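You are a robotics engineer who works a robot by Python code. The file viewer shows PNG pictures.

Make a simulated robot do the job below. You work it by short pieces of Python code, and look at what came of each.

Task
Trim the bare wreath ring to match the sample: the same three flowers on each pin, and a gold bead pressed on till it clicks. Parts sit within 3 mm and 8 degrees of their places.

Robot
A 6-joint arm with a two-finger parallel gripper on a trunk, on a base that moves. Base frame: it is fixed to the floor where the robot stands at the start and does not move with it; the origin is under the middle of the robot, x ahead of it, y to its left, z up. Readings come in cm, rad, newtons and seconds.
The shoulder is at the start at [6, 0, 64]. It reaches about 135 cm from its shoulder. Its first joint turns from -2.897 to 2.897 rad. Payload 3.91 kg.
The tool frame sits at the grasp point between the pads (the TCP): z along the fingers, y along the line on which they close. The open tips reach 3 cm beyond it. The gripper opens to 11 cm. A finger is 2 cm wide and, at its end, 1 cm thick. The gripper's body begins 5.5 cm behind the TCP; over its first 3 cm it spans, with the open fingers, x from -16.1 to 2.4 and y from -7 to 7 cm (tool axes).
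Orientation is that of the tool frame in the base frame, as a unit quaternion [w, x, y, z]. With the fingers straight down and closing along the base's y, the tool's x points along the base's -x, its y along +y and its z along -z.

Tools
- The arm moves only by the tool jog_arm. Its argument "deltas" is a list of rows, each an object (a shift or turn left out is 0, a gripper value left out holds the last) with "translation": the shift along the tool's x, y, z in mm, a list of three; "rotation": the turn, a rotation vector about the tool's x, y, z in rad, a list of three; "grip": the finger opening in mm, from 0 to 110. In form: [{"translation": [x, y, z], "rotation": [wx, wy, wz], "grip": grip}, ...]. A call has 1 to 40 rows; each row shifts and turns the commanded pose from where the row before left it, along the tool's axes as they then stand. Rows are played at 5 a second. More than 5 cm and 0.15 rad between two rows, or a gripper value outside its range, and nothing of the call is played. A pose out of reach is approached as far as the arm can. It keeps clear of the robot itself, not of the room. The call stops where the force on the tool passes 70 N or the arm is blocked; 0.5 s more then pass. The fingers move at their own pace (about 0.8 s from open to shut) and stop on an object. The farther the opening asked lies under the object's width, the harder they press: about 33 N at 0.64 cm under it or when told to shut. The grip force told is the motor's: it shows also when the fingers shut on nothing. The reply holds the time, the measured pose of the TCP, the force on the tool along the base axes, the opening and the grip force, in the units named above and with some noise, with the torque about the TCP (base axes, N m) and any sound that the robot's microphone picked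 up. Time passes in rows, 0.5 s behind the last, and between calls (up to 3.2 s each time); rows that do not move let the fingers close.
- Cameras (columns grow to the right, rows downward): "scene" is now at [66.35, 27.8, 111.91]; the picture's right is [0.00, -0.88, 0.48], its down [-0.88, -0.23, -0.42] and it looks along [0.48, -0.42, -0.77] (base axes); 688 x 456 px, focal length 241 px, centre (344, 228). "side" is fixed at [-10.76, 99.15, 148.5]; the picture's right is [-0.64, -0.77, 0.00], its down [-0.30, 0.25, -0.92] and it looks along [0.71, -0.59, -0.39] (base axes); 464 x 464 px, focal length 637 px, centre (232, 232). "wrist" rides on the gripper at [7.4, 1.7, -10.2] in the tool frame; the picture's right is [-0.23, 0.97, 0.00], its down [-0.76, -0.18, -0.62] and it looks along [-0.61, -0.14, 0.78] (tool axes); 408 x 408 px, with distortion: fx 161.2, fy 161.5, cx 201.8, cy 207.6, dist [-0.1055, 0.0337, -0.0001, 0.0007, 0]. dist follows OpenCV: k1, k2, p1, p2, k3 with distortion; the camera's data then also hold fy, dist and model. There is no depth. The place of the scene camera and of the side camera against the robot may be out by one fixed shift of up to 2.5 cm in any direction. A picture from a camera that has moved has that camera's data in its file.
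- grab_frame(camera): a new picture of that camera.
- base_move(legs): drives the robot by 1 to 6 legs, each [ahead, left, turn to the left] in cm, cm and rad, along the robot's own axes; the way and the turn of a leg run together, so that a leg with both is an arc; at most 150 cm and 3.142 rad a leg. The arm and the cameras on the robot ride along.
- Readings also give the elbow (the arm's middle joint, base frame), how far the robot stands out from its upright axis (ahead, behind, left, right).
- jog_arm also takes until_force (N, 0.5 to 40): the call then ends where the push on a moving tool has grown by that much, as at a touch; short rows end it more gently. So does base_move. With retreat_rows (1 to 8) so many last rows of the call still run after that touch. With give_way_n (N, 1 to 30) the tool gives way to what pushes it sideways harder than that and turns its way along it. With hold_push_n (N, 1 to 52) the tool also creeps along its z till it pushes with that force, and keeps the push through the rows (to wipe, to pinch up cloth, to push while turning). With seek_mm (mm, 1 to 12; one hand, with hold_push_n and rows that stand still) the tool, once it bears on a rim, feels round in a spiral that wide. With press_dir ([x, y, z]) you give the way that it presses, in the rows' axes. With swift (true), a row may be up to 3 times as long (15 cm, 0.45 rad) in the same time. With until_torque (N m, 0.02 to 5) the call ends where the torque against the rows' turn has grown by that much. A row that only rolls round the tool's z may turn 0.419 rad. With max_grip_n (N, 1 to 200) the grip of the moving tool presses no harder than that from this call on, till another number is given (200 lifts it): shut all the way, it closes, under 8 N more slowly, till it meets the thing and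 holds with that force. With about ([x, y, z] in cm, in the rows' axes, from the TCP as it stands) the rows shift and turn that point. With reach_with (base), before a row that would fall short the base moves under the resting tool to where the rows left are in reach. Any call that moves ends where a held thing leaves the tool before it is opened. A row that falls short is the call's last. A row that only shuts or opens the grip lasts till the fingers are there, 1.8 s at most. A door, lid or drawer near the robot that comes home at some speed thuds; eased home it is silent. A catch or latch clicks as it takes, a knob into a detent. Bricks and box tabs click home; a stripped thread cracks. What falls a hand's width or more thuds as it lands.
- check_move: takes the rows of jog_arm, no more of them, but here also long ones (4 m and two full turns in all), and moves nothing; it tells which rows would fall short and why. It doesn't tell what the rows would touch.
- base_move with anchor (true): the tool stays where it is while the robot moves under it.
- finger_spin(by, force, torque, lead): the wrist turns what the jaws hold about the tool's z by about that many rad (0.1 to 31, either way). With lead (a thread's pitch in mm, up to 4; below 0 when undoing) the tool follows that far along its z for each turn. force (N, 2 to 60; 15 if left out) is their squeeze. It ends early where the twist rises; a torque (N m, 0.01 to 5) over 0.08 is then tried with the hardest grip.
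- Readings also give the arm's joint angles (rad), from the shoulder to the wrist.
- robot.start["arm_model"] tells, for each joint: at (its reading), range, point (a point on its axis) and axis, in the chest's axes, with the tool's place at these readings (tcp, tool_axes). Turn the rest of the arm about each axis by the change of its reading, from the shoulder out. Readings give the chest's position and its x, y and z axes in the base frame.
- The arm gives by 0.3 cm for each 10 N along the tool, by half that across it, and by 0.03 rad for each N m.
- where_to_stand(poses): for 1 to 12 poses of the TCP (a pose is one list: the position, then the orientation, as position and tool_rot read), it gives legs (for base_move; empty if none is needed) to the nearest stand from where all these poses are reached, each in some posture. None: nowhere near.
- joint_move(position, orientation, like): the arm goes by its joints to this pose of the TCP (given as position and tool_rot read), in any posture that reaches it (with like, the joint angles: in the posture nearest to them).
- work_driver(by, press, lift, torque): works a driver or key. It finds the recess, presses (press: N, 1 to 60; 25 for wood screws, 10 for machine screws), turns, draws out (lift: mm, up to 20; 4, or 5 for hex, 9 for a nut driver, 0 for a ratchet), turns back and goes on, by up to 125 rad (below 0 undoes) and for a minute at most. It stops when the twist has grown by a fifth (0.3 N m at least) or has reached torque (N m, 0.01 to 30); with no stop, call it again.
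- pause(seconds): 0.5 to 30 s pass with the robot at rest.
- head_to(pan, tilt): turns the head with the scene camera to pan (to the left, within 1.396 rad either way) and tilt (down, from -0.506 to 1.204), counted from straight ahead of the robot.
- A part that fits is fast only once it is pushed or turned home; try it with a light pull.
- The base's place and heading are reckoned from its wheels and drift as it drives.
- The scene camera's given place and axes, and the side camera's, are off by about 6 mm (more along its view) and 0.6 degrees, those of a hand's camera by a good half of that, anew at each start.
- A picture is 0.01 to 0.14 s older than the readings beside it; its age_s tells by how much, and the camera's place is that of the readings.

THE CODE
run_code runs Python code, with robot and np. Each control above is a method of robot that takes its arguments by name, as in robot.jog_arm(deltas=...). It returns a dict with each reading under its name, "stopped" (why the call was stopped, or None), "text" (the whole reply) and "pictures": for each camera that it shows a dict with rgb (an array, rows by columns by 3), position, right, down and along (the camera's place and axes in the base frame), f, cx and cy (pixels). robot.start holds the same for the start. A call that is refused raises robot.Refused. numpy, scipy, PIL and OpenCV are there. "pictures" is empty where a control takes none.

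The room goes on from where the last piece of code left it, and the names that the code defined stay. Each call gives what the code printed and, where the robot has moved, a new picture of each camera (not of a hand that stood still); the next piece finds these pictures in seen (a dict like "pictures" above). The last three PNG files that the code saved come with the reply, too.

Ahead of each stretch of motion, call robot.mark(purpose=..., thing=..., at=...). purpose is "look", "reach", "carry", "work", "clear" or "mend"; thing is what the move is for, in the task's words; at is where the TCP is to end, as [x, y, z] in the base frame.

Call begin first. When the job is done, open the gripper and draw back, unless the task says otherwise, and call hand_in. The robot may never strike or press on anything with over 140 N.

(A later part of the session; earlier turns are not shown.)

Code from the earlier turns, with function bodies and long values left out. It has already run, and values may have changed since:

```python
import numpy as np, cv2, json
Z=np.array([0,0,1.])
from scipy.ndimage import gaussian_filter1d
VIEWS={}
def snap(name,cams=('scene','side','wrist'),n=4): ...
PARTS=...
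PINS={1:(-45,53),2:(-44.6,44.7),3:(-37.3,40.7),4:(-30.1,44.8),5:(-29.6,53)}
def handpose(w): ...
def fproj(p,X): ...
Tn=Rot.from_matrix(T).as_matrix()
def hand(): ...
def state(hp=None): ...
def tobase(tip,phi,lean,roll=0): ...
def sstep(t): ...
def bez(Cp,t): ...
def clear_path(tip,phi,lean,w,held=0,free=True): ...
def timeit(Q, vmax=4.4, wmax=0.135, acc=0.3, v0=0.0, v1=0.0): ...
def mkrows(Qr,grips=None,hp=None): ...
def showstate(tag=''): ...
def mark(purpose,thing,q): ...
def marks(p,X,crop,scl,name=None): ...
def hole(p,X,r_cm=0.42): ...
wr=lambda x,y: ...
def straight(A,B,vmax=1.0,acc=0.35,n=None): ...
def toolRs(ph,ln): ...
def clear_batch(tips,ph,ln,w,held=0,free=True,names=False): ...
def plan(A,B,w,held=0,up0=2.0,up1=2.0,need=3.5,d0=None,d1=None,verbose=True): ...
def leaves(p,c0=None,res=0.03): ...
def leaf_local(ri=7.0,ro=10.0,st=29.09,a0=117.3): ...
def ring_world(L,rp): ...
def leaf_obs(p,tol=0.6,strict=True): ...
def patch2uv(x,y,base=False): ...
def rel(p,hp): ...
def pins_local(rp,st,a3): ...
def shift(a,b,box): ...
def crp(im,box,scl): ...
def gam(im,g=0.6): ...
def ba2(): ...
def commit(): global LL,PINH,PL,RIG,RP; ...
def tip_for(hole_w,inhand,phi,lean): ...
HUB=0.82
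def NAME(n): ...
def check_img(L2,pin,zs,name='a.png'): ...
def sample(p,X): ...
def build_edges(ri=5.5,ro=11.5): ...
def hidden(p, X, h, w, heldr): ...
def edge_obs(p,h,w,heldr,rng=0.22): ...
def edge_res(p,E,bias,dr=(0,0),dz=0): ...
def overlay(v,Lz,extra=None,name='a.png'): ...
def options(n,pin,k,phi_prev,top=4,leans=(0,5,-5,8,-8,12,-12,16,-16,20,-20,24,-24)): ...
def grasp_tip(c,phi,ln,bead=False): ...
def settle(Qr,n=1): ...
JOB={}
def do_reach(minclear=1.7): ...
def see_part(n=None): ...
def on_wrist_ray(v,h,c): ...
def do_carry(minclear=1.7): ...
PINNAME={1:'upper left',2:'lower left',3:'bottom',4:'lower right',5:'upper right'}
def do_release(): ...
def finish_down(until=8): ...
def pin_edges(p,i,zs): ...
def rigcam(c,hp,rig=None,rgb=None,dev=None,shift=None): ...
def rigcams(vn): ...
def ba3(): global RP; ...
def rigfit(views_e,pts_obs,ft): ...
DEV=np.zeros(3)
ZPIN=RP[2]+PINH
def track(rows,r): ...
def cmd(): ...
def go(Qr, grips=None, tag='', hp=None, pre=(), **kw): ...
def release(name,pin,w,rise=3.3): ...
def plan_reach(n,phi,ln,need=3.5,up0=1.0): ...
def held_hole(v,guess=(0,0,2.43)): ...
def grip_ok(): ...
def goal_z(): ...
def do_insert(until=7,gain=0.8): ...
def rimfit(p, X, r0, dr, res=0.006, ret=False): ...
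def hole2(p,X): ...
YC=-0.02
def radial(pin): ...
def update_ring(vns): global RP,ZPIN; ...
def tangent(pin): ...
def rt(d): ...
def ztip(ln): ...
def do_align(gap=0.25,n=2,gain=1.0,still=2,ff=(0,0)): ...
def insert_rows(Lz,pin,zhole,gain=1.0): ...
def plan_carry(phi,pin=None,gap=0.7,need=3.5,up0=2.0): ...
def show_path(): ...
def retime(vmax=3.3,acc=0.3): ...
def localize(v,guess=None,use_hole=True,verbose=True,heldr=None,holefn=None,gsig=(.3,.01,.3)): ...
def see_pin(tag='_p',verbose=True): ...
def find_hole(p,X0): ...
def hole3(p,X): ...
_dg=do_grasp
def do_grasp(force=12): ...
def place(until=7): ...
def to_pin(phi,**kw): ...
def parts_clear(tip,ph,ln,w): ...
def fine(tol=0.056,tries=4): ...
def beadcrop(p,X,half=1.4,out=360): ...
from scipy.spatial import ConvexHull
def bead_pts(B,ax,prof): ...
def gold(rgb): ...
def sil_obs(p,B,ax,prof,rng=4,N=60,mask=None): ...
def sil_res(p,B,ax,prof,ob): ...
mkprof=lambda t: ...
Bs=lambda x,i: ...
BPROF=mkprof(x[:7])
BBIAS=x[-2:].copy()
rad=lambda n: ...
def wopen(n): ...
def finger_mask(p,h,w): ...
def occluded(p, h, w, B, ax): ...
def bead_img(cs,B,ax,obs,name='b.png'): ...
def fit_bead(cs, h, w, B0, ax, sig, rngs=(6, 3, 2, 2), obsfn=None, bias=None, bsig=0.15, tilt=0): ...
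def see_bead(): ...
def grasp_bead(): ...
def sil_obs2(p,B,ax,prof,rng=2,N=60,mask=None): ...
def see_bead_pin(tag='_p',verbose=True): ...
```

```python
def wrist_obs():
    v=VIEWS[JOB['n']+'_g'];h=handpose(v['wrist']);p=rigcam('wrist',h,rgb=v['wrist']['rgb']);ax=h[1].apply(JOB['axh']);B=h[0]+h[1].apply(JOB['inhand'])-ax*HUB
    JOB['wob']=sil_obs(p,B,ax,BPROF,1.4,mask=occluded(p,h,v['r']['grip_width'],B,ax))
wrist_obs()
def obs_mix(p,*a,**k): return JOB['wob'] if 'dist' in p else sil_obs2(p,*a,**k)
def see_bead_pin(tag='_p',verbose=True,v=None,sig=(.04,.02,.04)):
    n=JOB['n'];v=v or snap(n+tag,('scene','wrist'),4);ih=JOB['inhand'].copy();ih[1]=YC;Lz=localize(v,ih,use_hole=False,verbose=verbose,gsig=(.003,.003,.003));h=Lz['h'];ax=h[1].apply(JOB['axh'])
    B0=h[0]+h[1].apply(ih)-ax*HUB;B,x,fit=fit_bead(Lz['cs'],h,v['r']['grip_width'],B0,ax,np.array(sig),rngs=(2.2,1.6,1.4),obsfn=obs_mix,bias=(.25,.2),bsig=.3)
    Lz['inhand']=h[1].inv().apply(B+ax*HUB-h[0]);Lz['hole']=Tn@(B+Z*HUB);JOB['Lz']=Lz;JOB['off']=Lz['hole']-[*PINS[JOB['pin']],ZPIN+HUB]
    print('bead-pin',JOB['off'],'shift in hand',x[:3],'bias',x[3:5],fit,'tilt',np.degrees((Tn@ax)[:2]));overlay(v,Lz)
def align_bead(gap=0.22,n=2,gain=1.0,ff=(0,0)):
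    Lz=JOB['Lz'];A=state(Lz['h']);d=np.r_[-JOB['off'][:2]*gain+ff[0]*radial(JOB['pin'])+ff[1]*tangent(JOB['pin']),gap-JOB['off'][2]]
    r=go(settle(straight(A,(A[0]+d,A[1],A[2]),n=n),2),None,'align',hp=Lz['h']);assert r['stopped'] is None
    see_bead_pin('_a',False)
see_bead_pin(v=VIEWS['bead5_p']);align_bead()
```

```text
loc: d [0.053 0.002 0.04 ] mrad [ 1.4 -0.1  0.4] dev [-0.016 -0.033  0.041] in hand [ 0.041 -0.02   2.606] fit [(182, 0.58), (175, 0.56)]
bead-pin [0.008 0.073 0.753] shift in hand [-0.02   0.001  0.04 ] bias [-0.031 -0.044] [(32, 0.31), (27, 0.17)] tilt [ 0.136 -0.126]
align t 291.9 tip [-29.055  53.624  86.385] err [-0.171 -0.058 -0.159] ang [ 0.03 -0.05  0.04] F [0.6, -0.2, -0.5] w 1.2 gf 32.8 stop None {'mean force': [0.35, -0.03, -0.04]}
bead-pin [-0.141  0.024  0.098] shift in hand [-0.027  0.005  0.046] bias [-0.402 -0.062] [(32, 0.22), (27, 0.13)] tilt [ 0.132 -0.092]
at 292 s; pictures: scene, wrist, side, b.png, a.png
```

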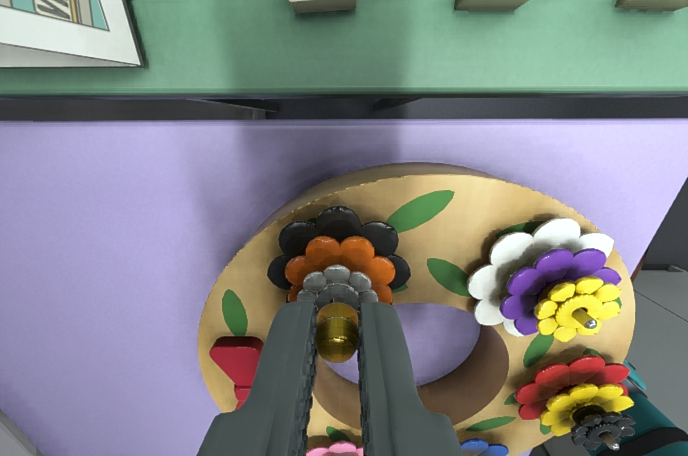

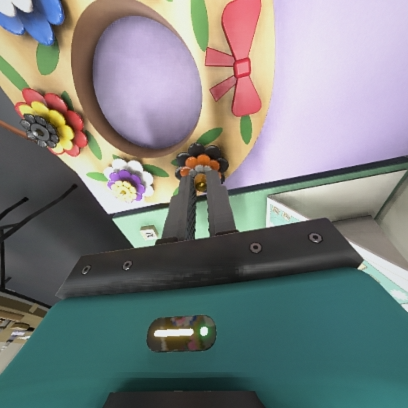

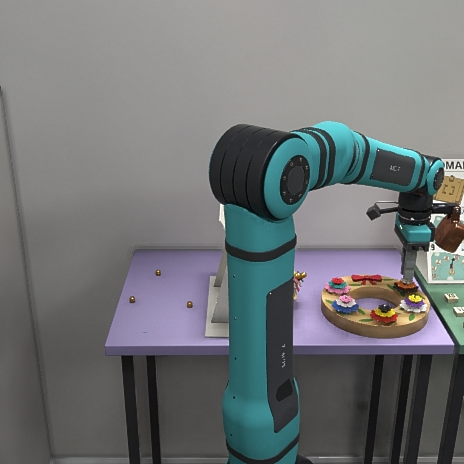

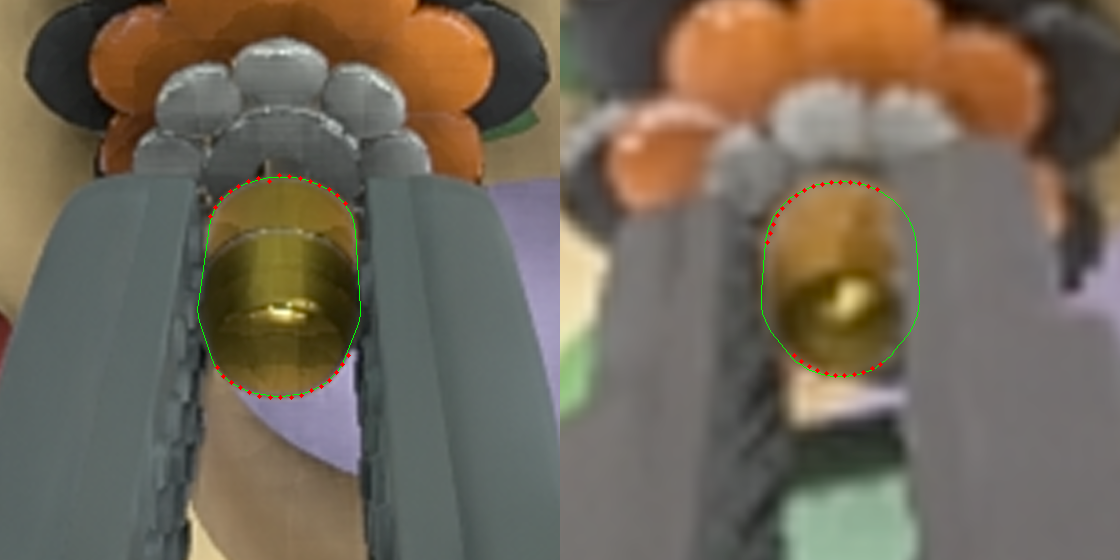

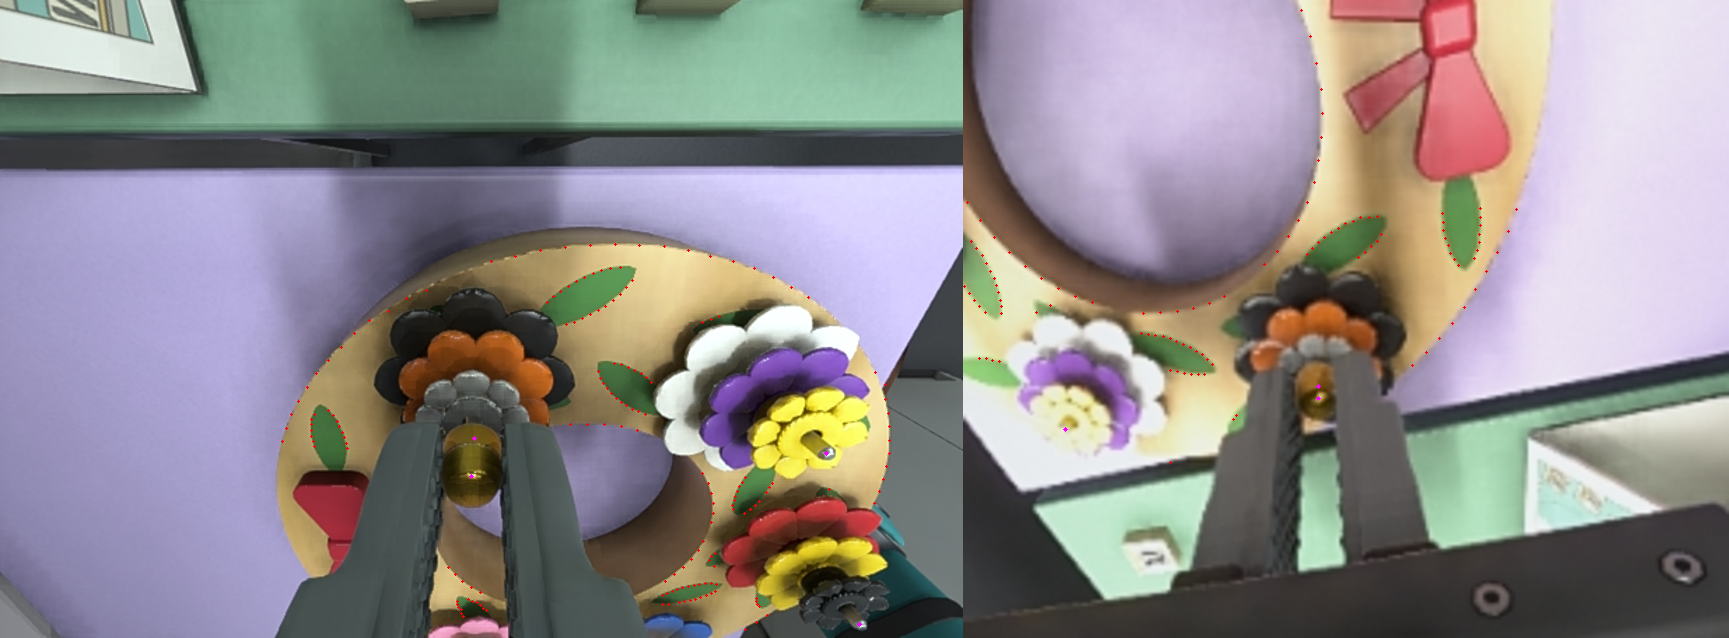

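```python
def fine_bead(tol=0.05,tries=4):
    for k in range(tries):
        e=np.linalg.norm(JOB['off'][:2])
        if e<tol and JOB['off'][2]<0.4: return True
        align_bead(gap=min(0.22,max(0.17,JOB['off'][2])),n=1,gain=0.7 if e<0.13 else 0.85)
    return np.linalg.norm(JOB['off'][:2])<tol*1.3
print(fine_bead())
```

```text
align t 292.6 tip [-28.897  53.509  86.459] err [ 0.015 -0.173 -0.041] ang [ 0.05 -0.05  0.17] F [-0.4, 0.2, -0.1] w 1.2 gf 33.1 stop None {'mean force': [-0.43, -0.04, -0.06]}
bead-pin [-0.044 -0.062  0.19 ] shift in hand [-0.03   0.008  0.05 ] bias [-0.406 -0.071] [(31, 0.33), (27, 0.13)] tilt [ 0.149 -0.13 ]
align t 293.3 tip [-28.908  53.538  86.43 ] err [-0.002 -0.119 -0.094] ang [ 0.07 -0.07  0.17] F [0.2, 0.5, 1.1] w 1.2 gf 32.7 stop None {'mean force': [0.3, -0.8, 0.15]}
bead-pin [-0.049 -0.023  0.158] shift in hand [-0.028  0.009  0.047] bias [-0.394 -0.072] [(31, 0.28), (27, 0.12)] tilt [ 0.154 -0.105]
align t 294.0 tip [-28.902  53.531  86.43 ] err [ 0.005 -0.137 -0.071] ang [ 0.07 -0.07  0.17] F [0.7, 0.5, -0.1] w 1.2 gf 33.0 stop None {'mean force': [0.6, -0.17, 0.5]}
bead-pin [-0.048 -0.024  0.159] shift in hand [-0.028  0.009  0.047] bias [-0.392 -0.072] [(32, 0.27), (27, 0.12)] tilt [ 0.156 -0.104]
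align t 294.7 tip [-28.89   53.566  86.42 ] err [ 0.015 -0.101 -0.081] ang [ 0.08 -0.08  0.17] F [0.1, 0.4, 0.7] w 1.2 gf 32.8 stop None {'mean force': [0.2, 0.05, -0.01]}
bead-pin [-0.039 -0.003  0.144] shift in hand [-0.029  0.007  0.048] bias [-0.398 -0.069] [(32, 0.27), (27, 0.13)] tilt [ 0.128 -0.128]
True
at 295 s; pictures: scene, wrist, side, b.png, a.png
```

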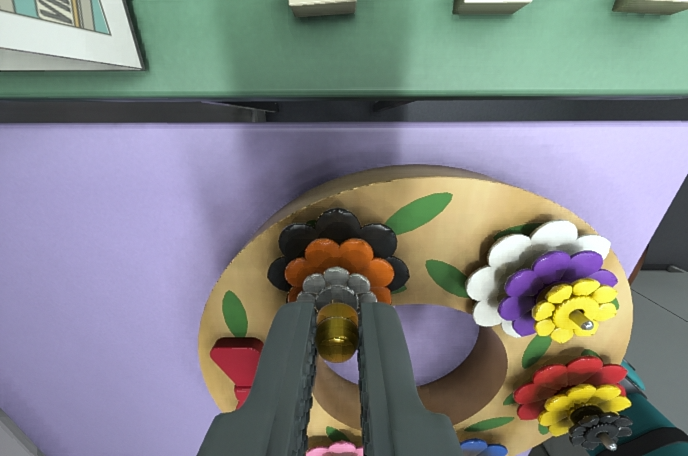

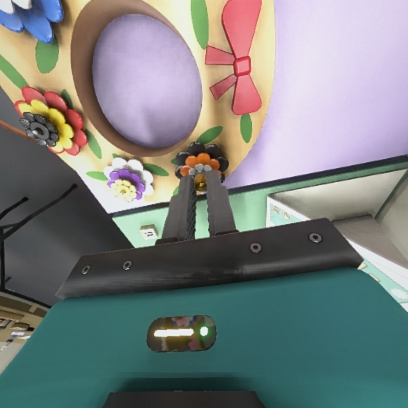

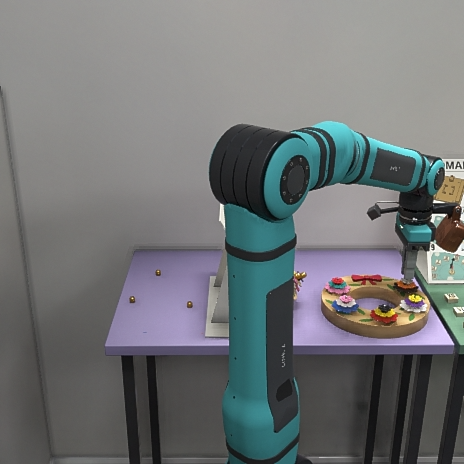

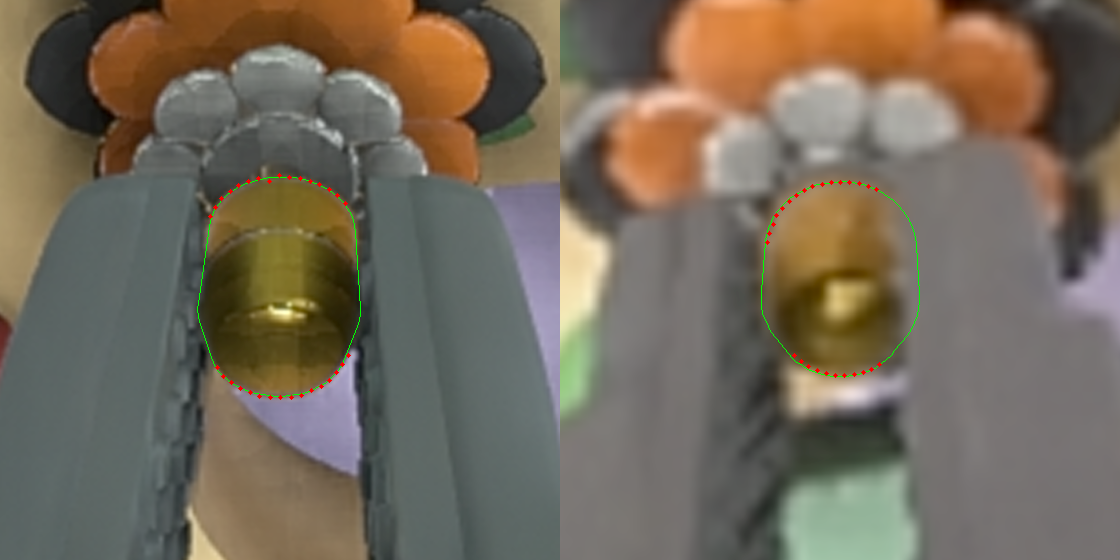

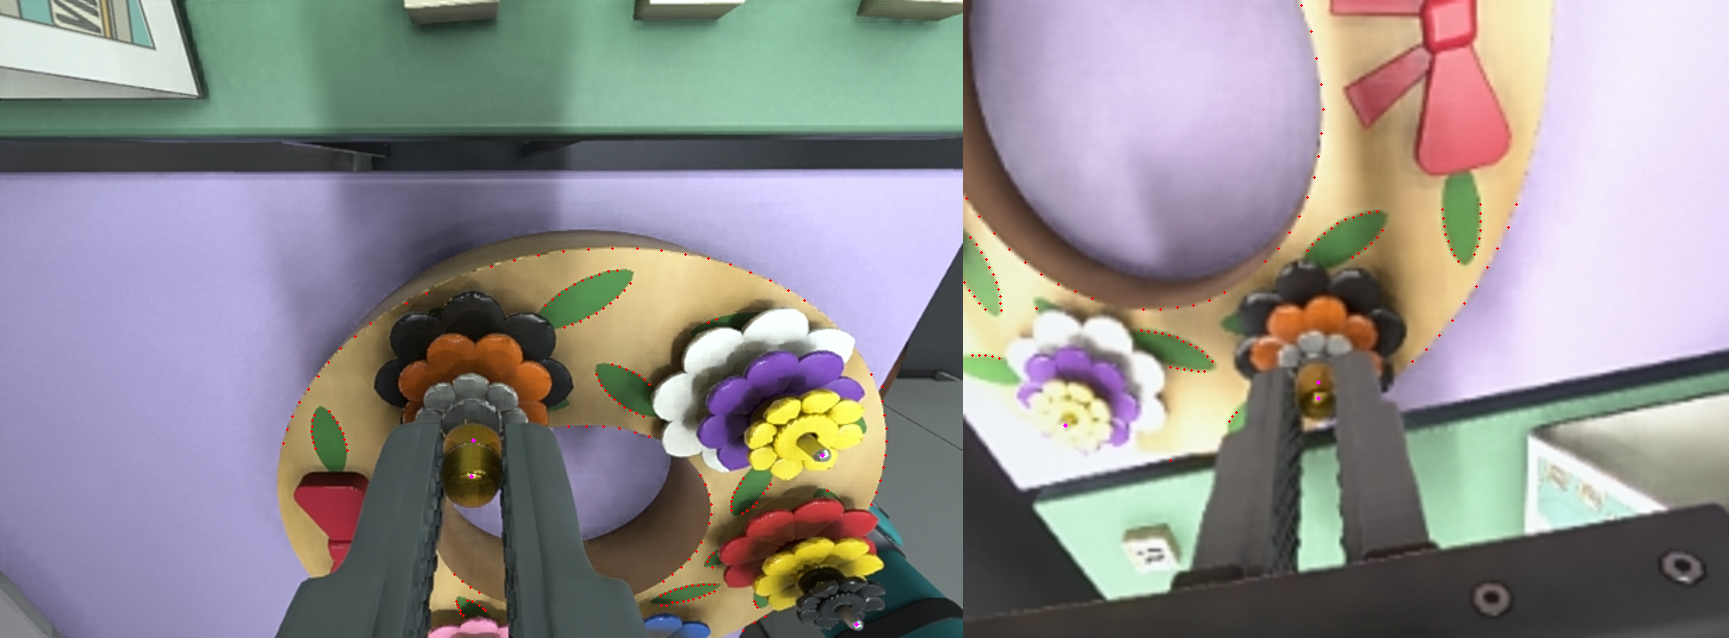

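```python
def bead_down(depth,until,step=0.15,tag='set',gain=0.7,**kw):
    Lz=JOB['Lz'];A=state(Lz['h']);e=-JOB['off'][:2]*gain*(np.linalg.norm(JOB['off'][:2])>0.02);n=int(np.ceil(depth/step))
    Qr=np.array([[*(A[0][:2]+e),A[0][2]-depth*(i+1)/n,A[1],A[2]] for i in range(n)]);Qr=settle(Qr,1)
    mark('work','gold bead on the %s pin'%PINNAME[JOB['pin']],Qr[-1]);r=go(Qr,None,tag,hp=Lz['h'],until_force=until,**kw);print(r['text']);return r
r=bead_down(JOB['off'][2]+0.5+0.25,7);see_bead_pin('_i',sig=(.05,.02,.1))
```

```text
set t 296.7 tip [-28.772  53.637  85.941] err [ 0.132 -0.038  0.359] ang [-0.04  0.01  0.12] F [-0.1, 1.9, 0.0] w 1.2 gf 33.0 stop stopped in row 7: the force on the tool changed by as much as was asked; the commanded pose now lies on the row's line, as far along as the tool got {'heard': 'snap'}
time: 296.7
position: [59.68, -12.03, 88.9]
tool_rot: [0.0, 0.905, 0.426, 0.0]
contact_force: [-0.1, 1.9, 0.0]
ft_torque: [0.04, -0.01, 0.0]
grip_width: 1.2
grasp_force: 33.0
joint angles: [1.421, -0.138, 0.0, 2.047, 0.0, 1.234, 0.857]
elbow: [50.79, 40.86, 123.45]
joints allow a turn about the tool's z of: [2.094, -3.84]
robot x, y, heading: [45.2, 37.01, 0.017]
stands out: [30.5, 30.5, 30.5, 59.9]
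chest position: [51.37, 36.82, 63.99]
chest axes: [[0.9999, 0.015, -0.0011], [-0.015, 0.9999, 0.0012], [0.0011, -0.0011, 1.0]]
head pan, tilt: [0.002, 0.419]
heard: snap
stopped in row 7: the force on the tool changed by as much as was asked; the commanded pose now lies on the row's line, as far along as the tool got
loc: d [-0.137  0.047  0.031] mrad [ 0.9 -0.   2.3] dev [-0.02  -0.032  0.043] in hand [ 0.041 -0.02   2.606] fit [(176, 0.53), (158, 0.52)]
bead-pin [-0.028 -0.001 -0.355] shift in hand [-0.021  0.     0.044] bias [-0.071 -0.042] [(31, 0.33), (27, 0.17)] tilt [ 0.179 -0.033]
at 297 s; pictures: scene, wrist, side, b.png, a.png
```

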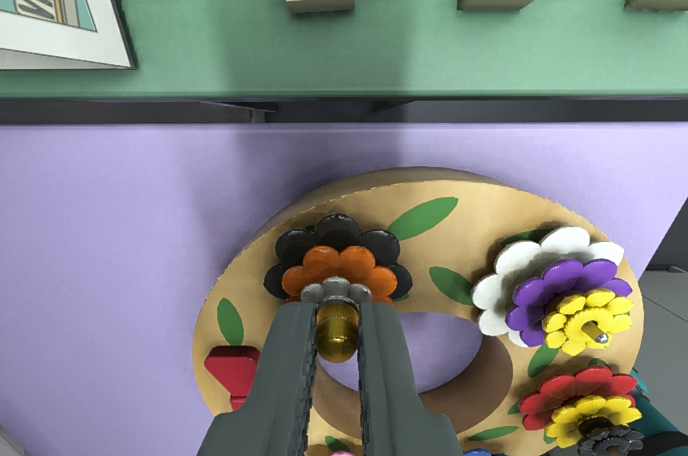

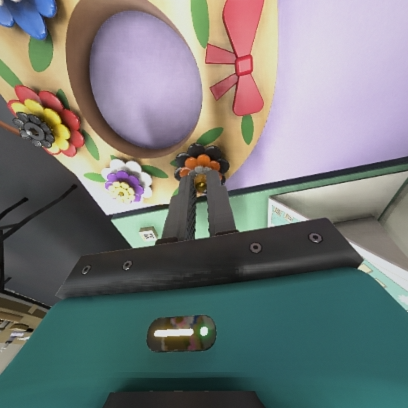

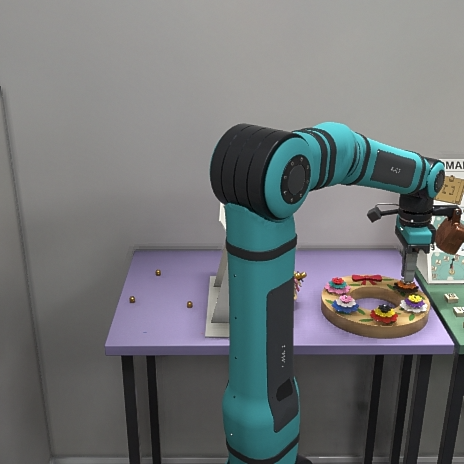

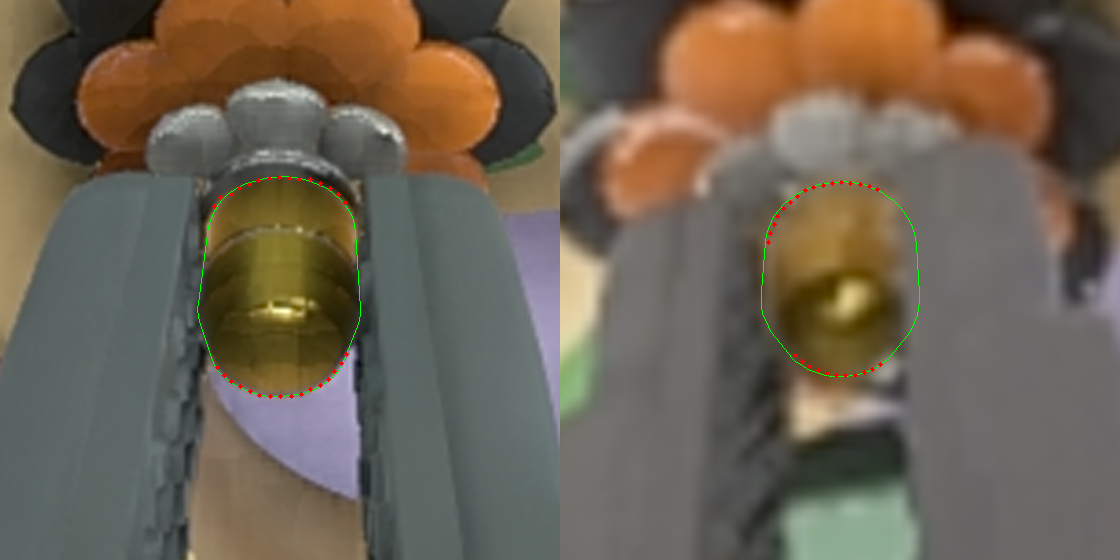

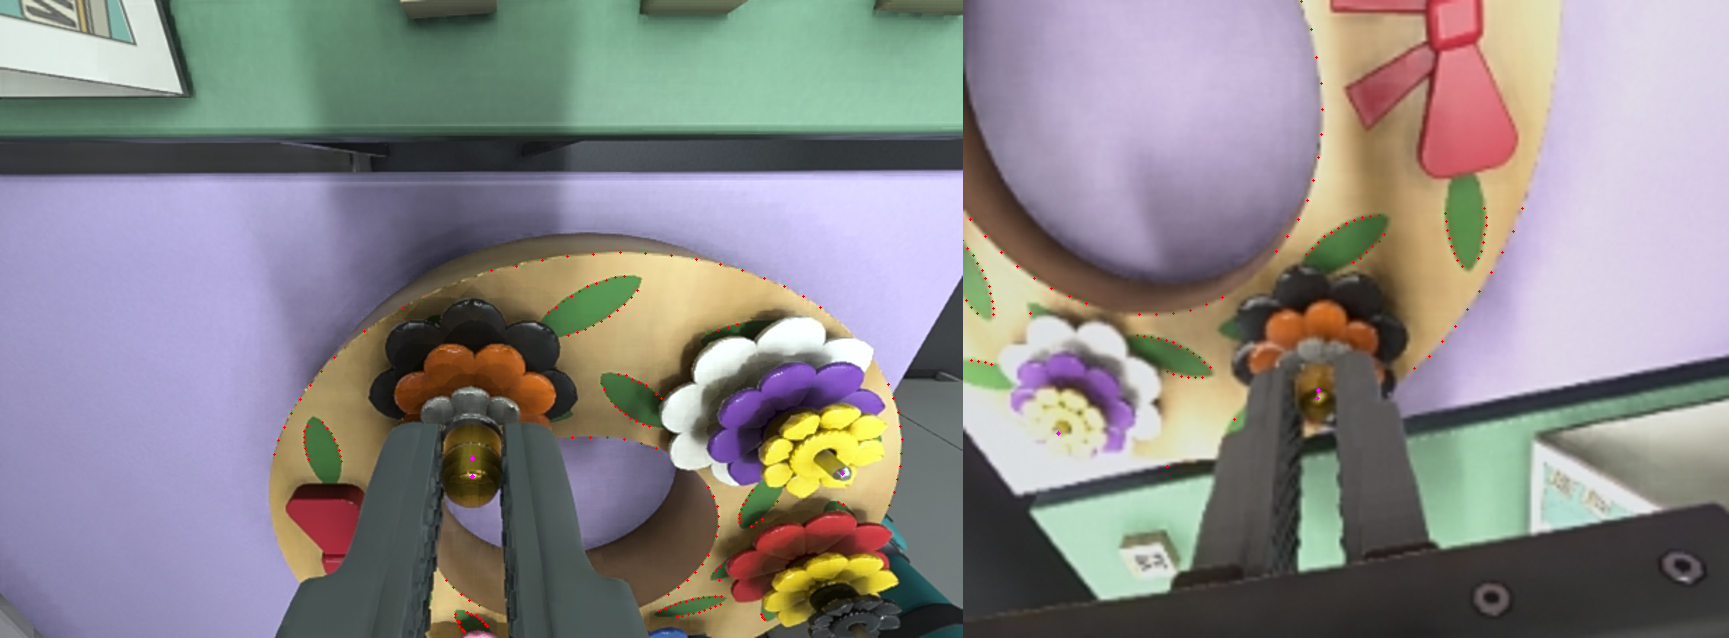

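```python
def pull(up=0.3,until=3):
    z0=JOB['off'][2];t0=state()[0];A=state(cmd());Qr=settle(np.array([[*A[0][:2],A[0][2]+up*(i+1)/3,A[1],A[2]] for i in range(3)]),2)
    mark('work','gold bead on the %s pin'%PINNAME[JOB['pin']],Qr[-1]);r=go(Qr,None,'pull',hp=cmd(),until_force=until)
    see_bead_pin('_u',sig=(.05,.02,.1));print('bead rose against the ring',JOB['off'][2]-z0,'hand rose',state()[0][2]-t0[2]);return r
r=pull()
```

```text
pull t 297.8 tip [-28.776  53.605  85.938] err [-0.006 -0.035 -0.303] ang [-0.07 -0.02  0.09] F [-0.1, 0.2, 1.0] w 1.2 gf 32.7 stop stopped in row 3: the force on the tool changed by as much as was asked; the commanded pose now lies on the row's line, as far along as the tool got 
loc: d [-0.134  0.077  0.031] mrad [ 0.5 -0.7  3.3] dev [-0.019 -0.032  0.039] in hand [ 0.041 -0.02   2.606] fit [(177, 0.57), (159, 0.6)]
bead-pin [-0.031  0.    -0.355] shift in hand [-0.018  0.001  0.04 ] bias [-0.012 -0.04 ] [(33, 0.27), (27, 0.16)] tilt [ 0.125 -0.11 ]
bead rose against the ring -5.967721017441363e-05 hand rose -0.0032240792692164177
at 298 s; pictures: scene, wrist, side, b.png, a.png
```

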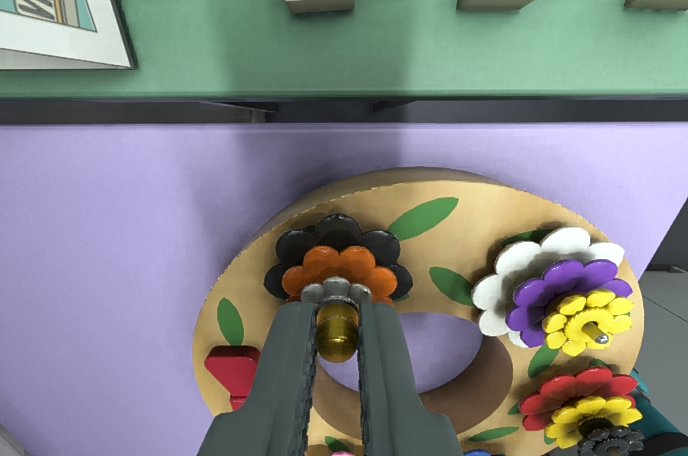

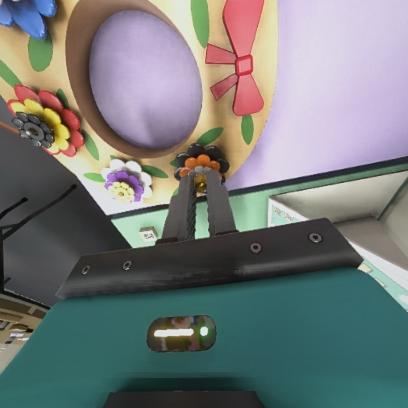

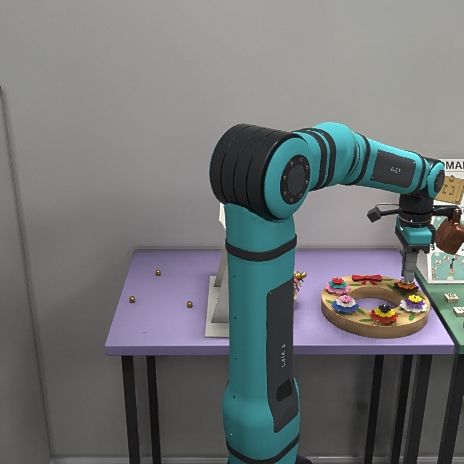

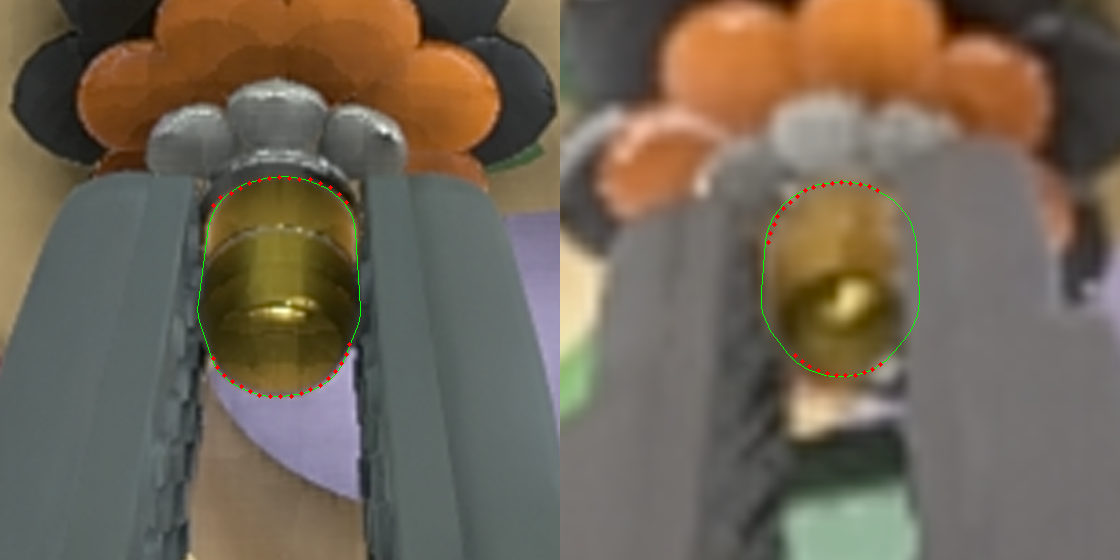

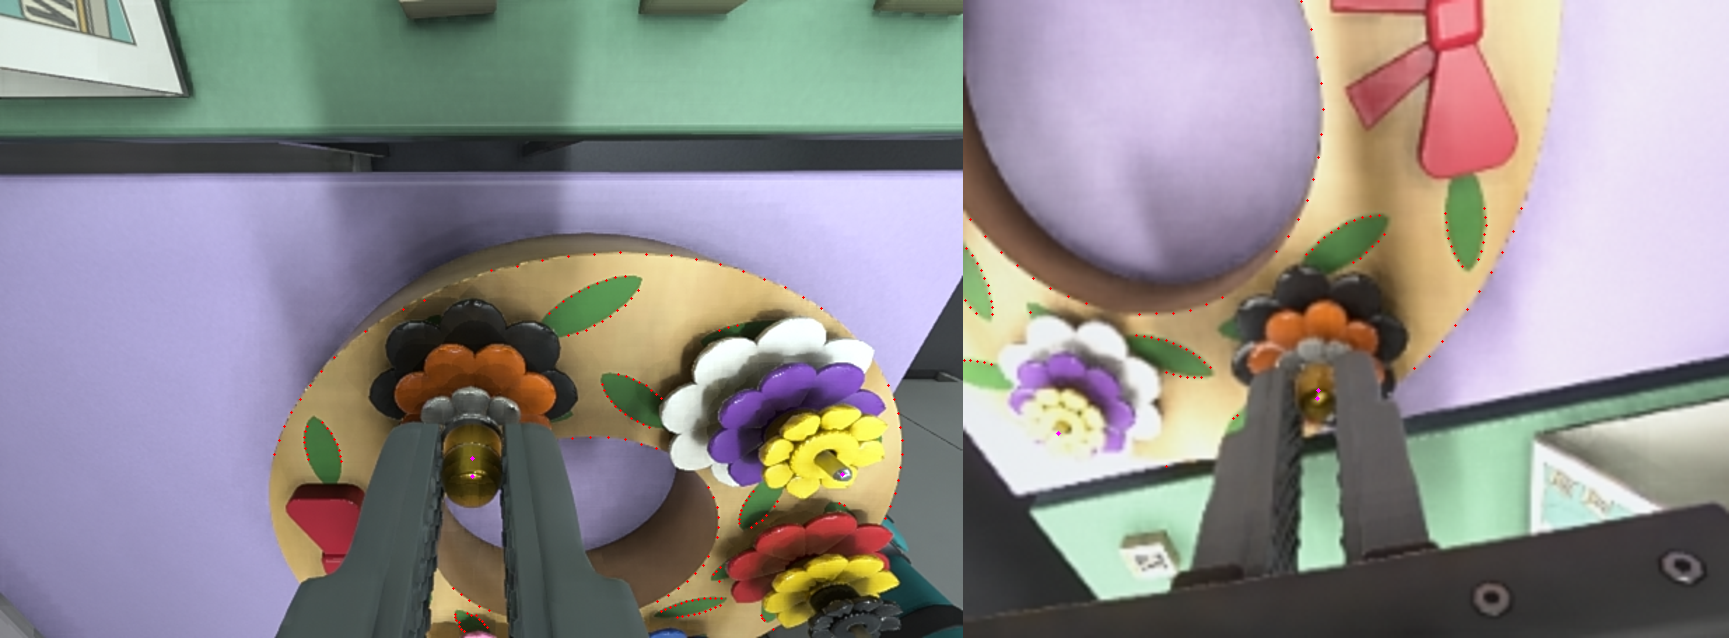

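```python
JOB['off'][:2]=0;r=bead_down(0.75,15,step=0.15,tag='press');see_bead_pin('_i',sig=(.05,.02,.1))
```

```text
press t 299.4 tip [-28.783  53.608  85.945] err [ 0.13  -0.075  0.726] ang [-0.18 -0.01  0.14] F [-0.9, 1.4, 1.5] w 1.2 gf 32.7 stop stopped in row 6: the force on the tool changed by as much as was asked; the commanded pose now lies on the row's line, as far along as the tool got 
time: 299.4
position: [59.67, -12.01, 88.9]
tool_rot: [0.0, 0.905, 0.426, 0.0]
contact_force: [-0.9, 1.4, 1.5]
ft_torque: [0.06, 0.07, -0.02]
grip_width: 1.2
grasp_force: 32.7
joint angles: [1.421, -0.14, 0.0, 2.047, 0.0, 1.234, 0.857]
elbow: [50.75, 40.49, 123.19]
joints allow a turn about the tool's z of: [2.094, -3.84]
robot x, y, heading: [45.21, 37.01, 0.017]
stands out: [30.5, 30.5, 30.5, 59.9]
chest position: [51.36, 36.82, 63.99]
chest axes: [[0.9999, 0.0151, -0.0011], [-0.0151, 0.9999, 0.0012], [0.0011, -0.0011, 1.0]]
head pan, tilt: [0.002, 0.419]
stopped in row 6: the force on the tool changed by as much as was asked; the commanded pose now lies on the row's line, as far along as the tool got
loc: d [-0.125  0.077  0.027] mrad [ 1.  -0.   3.2] dev [-0.017 -0.033  0.041] in hand [ 0.041 -0.02   2.606] fit [(177, 0.52), (158, 0.51)]
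bead-pin [-0.028 -0.001 -0.353] shift in hand [-0.019  0.001  0.041] bias [-0.061 -0.04 ] [(31, 0.31), (27, 0.17)] tilt [ 0.161 -0.01 ]
at 299 s; pictures: scene, wrist, side, b.png, a.png
```

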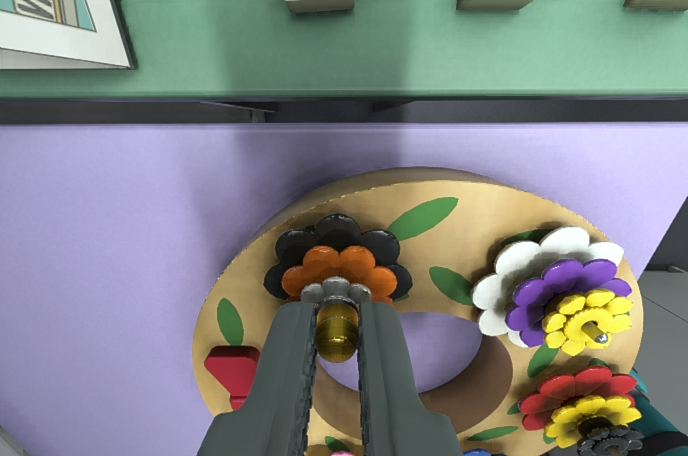

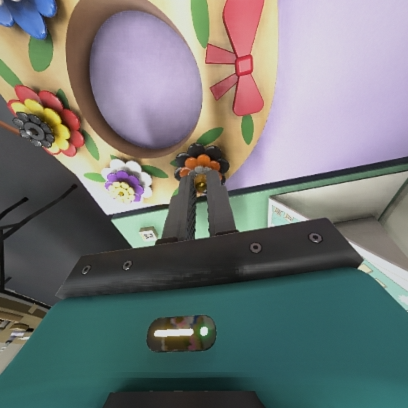

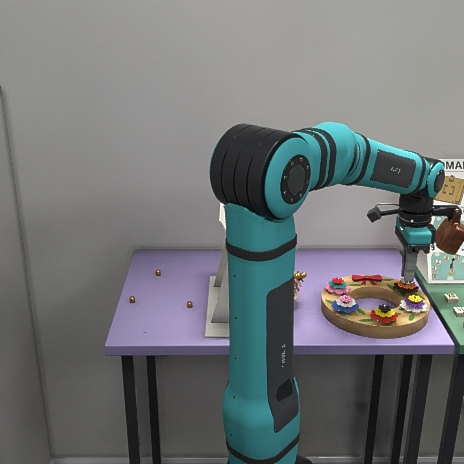

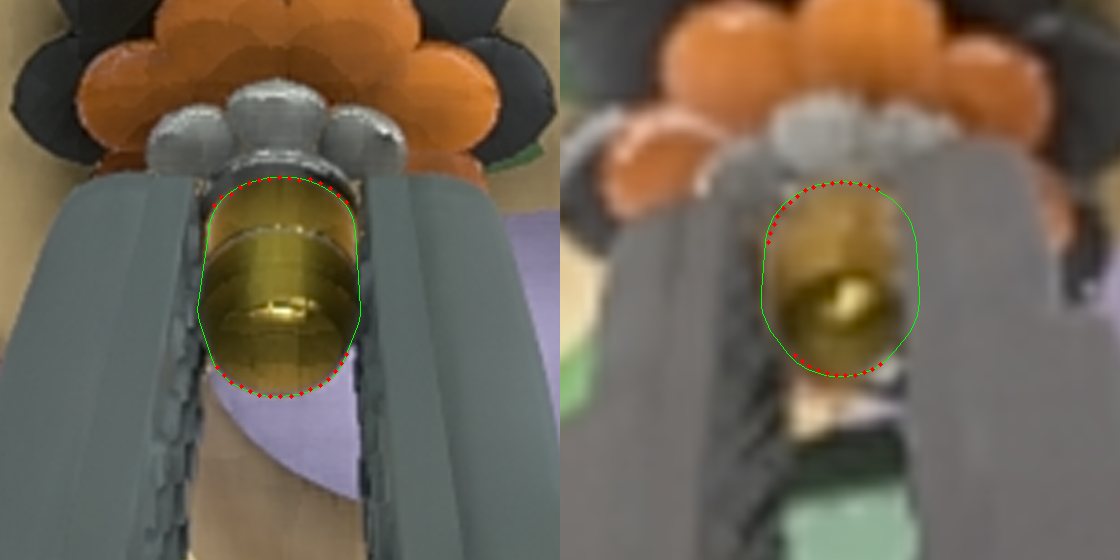

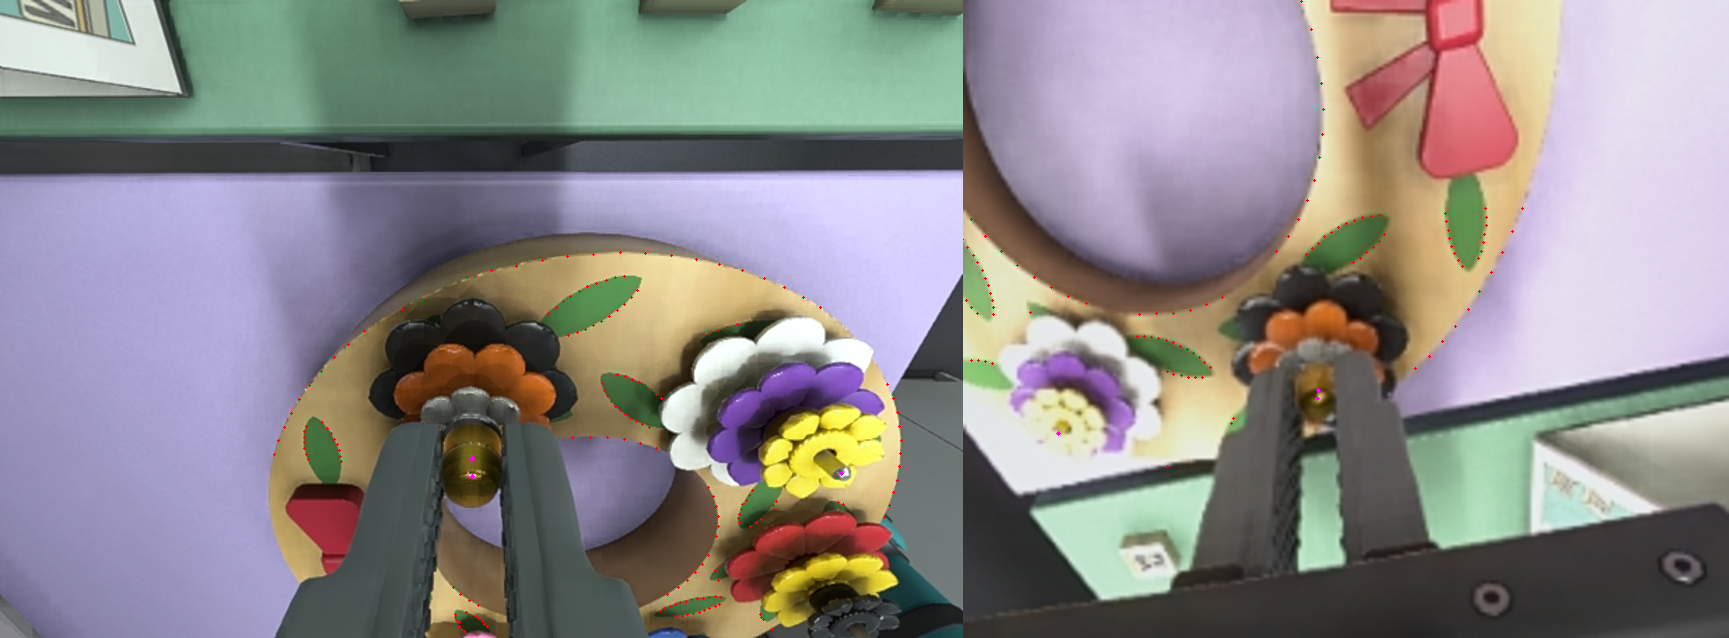

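```python
def release_bead(rise=1.7):
    n=JOB['n'];pin=JOB['pin'];release(n,pin,JOB['w'],rise=rise);v=snap(n+'_r',('scene','wrist'),3);L2=localize(v,use_hole=False,verbose=False)
    B,x,fit=fit_bead(L2['cs'],L2['h'],v['r']['grip_width'],Tn.T@np.r_[PINS[pin],ZPIN-.355],Z,np.array([.1,.1,.1]),rngs=(2.5,1.6,1.4),obsfn=sil_obs2,bias=(.25,.2),bsig=.3)
    print('bead on pin',Tn@B-np.r_[PINS[pin],ZPIN],fit)
release_bead();update_ring(['bead5_r'])
print(parts_clear(grasp_tip(PARTS['bead4'],np.radians(-90),0,True),np.radians(-90),0,2.3),options('bead4',1,3,state()[1],4))
plan_reach('bead4',-90,0);show_path()
```

```text
release t 300.7 tip [-28.828  53.633  87.599] err [-0.046  0.023 -0.045] ang [ 0.01 -0.02  0.14] F [0.4, -0.2, -1.0] w 2.28 gf 0.1 stop None 
bead on pin [-0.026 -0.003 -0.362] [(60, 0.27), (60, 0.31)]
ring moved [ 0.045 -0.098] -0.0013541912653842812
{'wcam-wall': 3.3, 'flange-wall': 3.2, 'wrist-wall': 2.6, 'body-wall': 1.5} [(3.19, -90.0, 0.0, -90.0, 1.6, 'body-wall', 4.2), (3.4, -90.0, 0.0, -105.0, 1.6, 'body-wall', 4.1), (3.4, -90.0, 0.0, -75.0, 1.6, 'body-wall', 5.3), (3.54, -120.0, 24.0, -120.0, 2.7, 'wcam-wall', 3.9)]
plan: L 39 ends 4.2 1.5 min 1.5 body-wall at 39 mid 5.8 all 1.5 body-wall top 94.5
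16 rows; every row is in reach
[-28.8  53.6  88.3] [-90.  -0.] 10.8 head-instr
[-29.2  54.   90.1] [-90.  -0.] 11.4 head-instr
[-30.8  55.3  92.3] [-90.  -0.] 11.3 head-instr
[-33.7  57.7  93.9] [-90.  -0.] 10.8 head-instr
[-36.8  60.3  94.5] [-90.  -0.] 10.7 head-instr
[-40.   63.   94.3] [-90.  -0.] 11.4 head-instr
[-43.1  65.6  93.6] [-90.  -0.] 10.1 fing-sflow
[-46.1  68.1  92.3] [-90.  -0.] 7.7 body-wall
[-48.9  70.5  90.4] [-90.  -0.] 5.3 body-wall
[-51.2  72.5  88.1] [-90.  -0.] 3.3 body-wall
[-52.7  73.7  85.9] [-90.  -0.] 2.1 body-wall
[-53.4  74.2  83.9] [-90.   0.] 1.6 body-wall
[-53.4  74.3  82.6] [-90.   0.] 1.5 body-wall
[-53.4  74.3  82. ] [-90.   0.] 1.5 body-wall
[-53.4  74.3  82. ] [-90.   0.] 1.5 body-wall
[-53.4  74.3  82. ] [-90.   0.] 1.5 body-wall
at 301 s; pictures: scene, wrist, side, b.png
```

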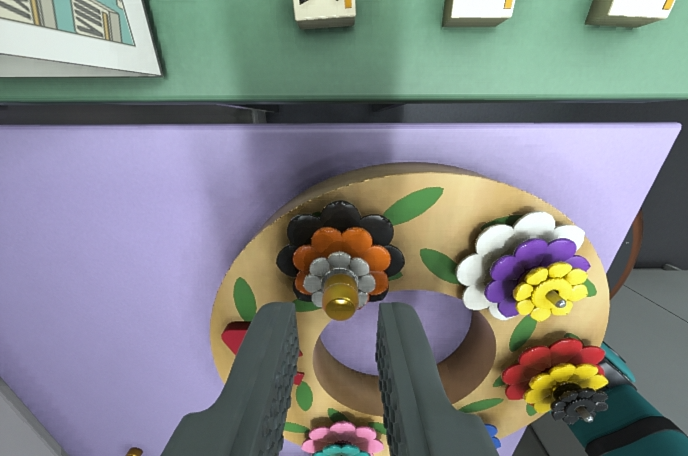

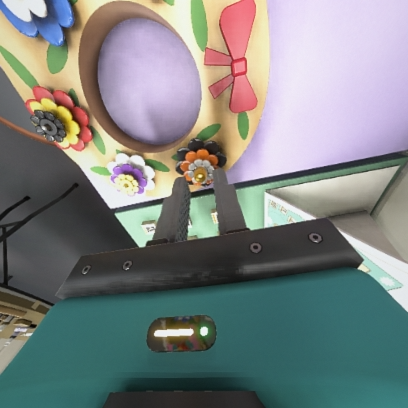

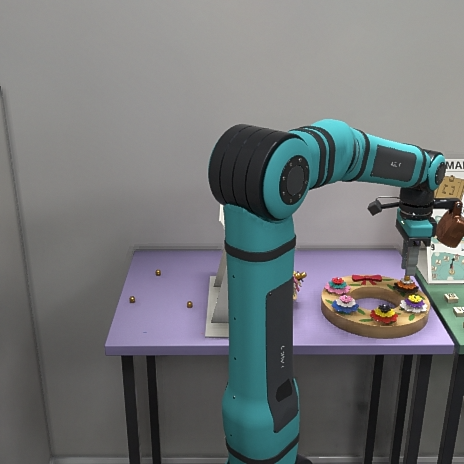

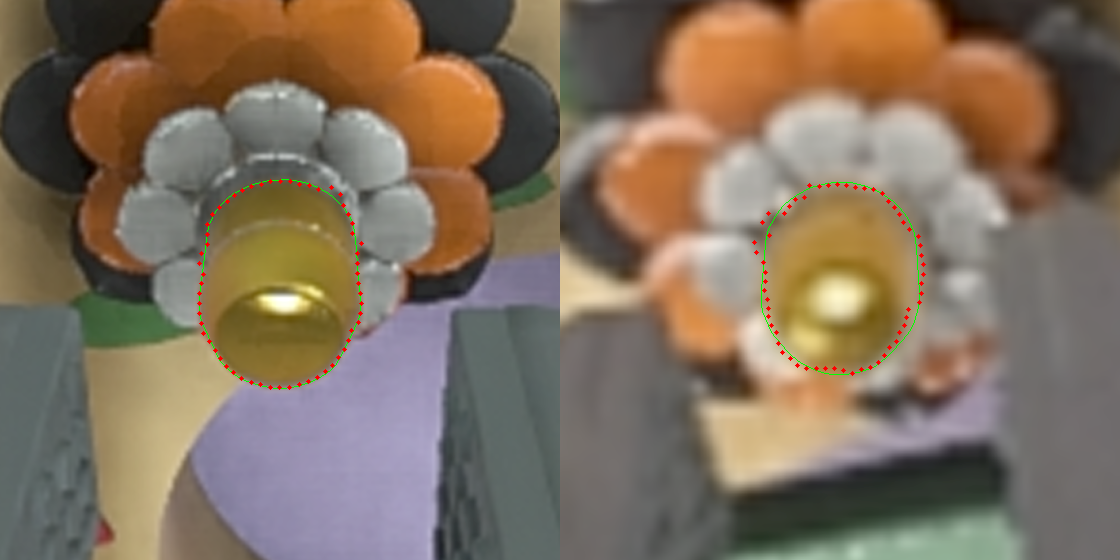

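```python
do_reach(1.3);see_bead()
```

```text
reach t 304.1 tip [-53.188  74.222  82.036] err [ 0.19  -0.029 -0.004] ang [ 0.24 -0.16 -0.16] F [-0.2, 0.5, -0.1] w 2.28 gf 0.0 stop None 
bead [0.174 0.015 0.008] bias [-0.136 -0.263] [(60, 0.12), (60, 0.12)]
at 304 s; pictures: scene, wrist, side, b.png
```

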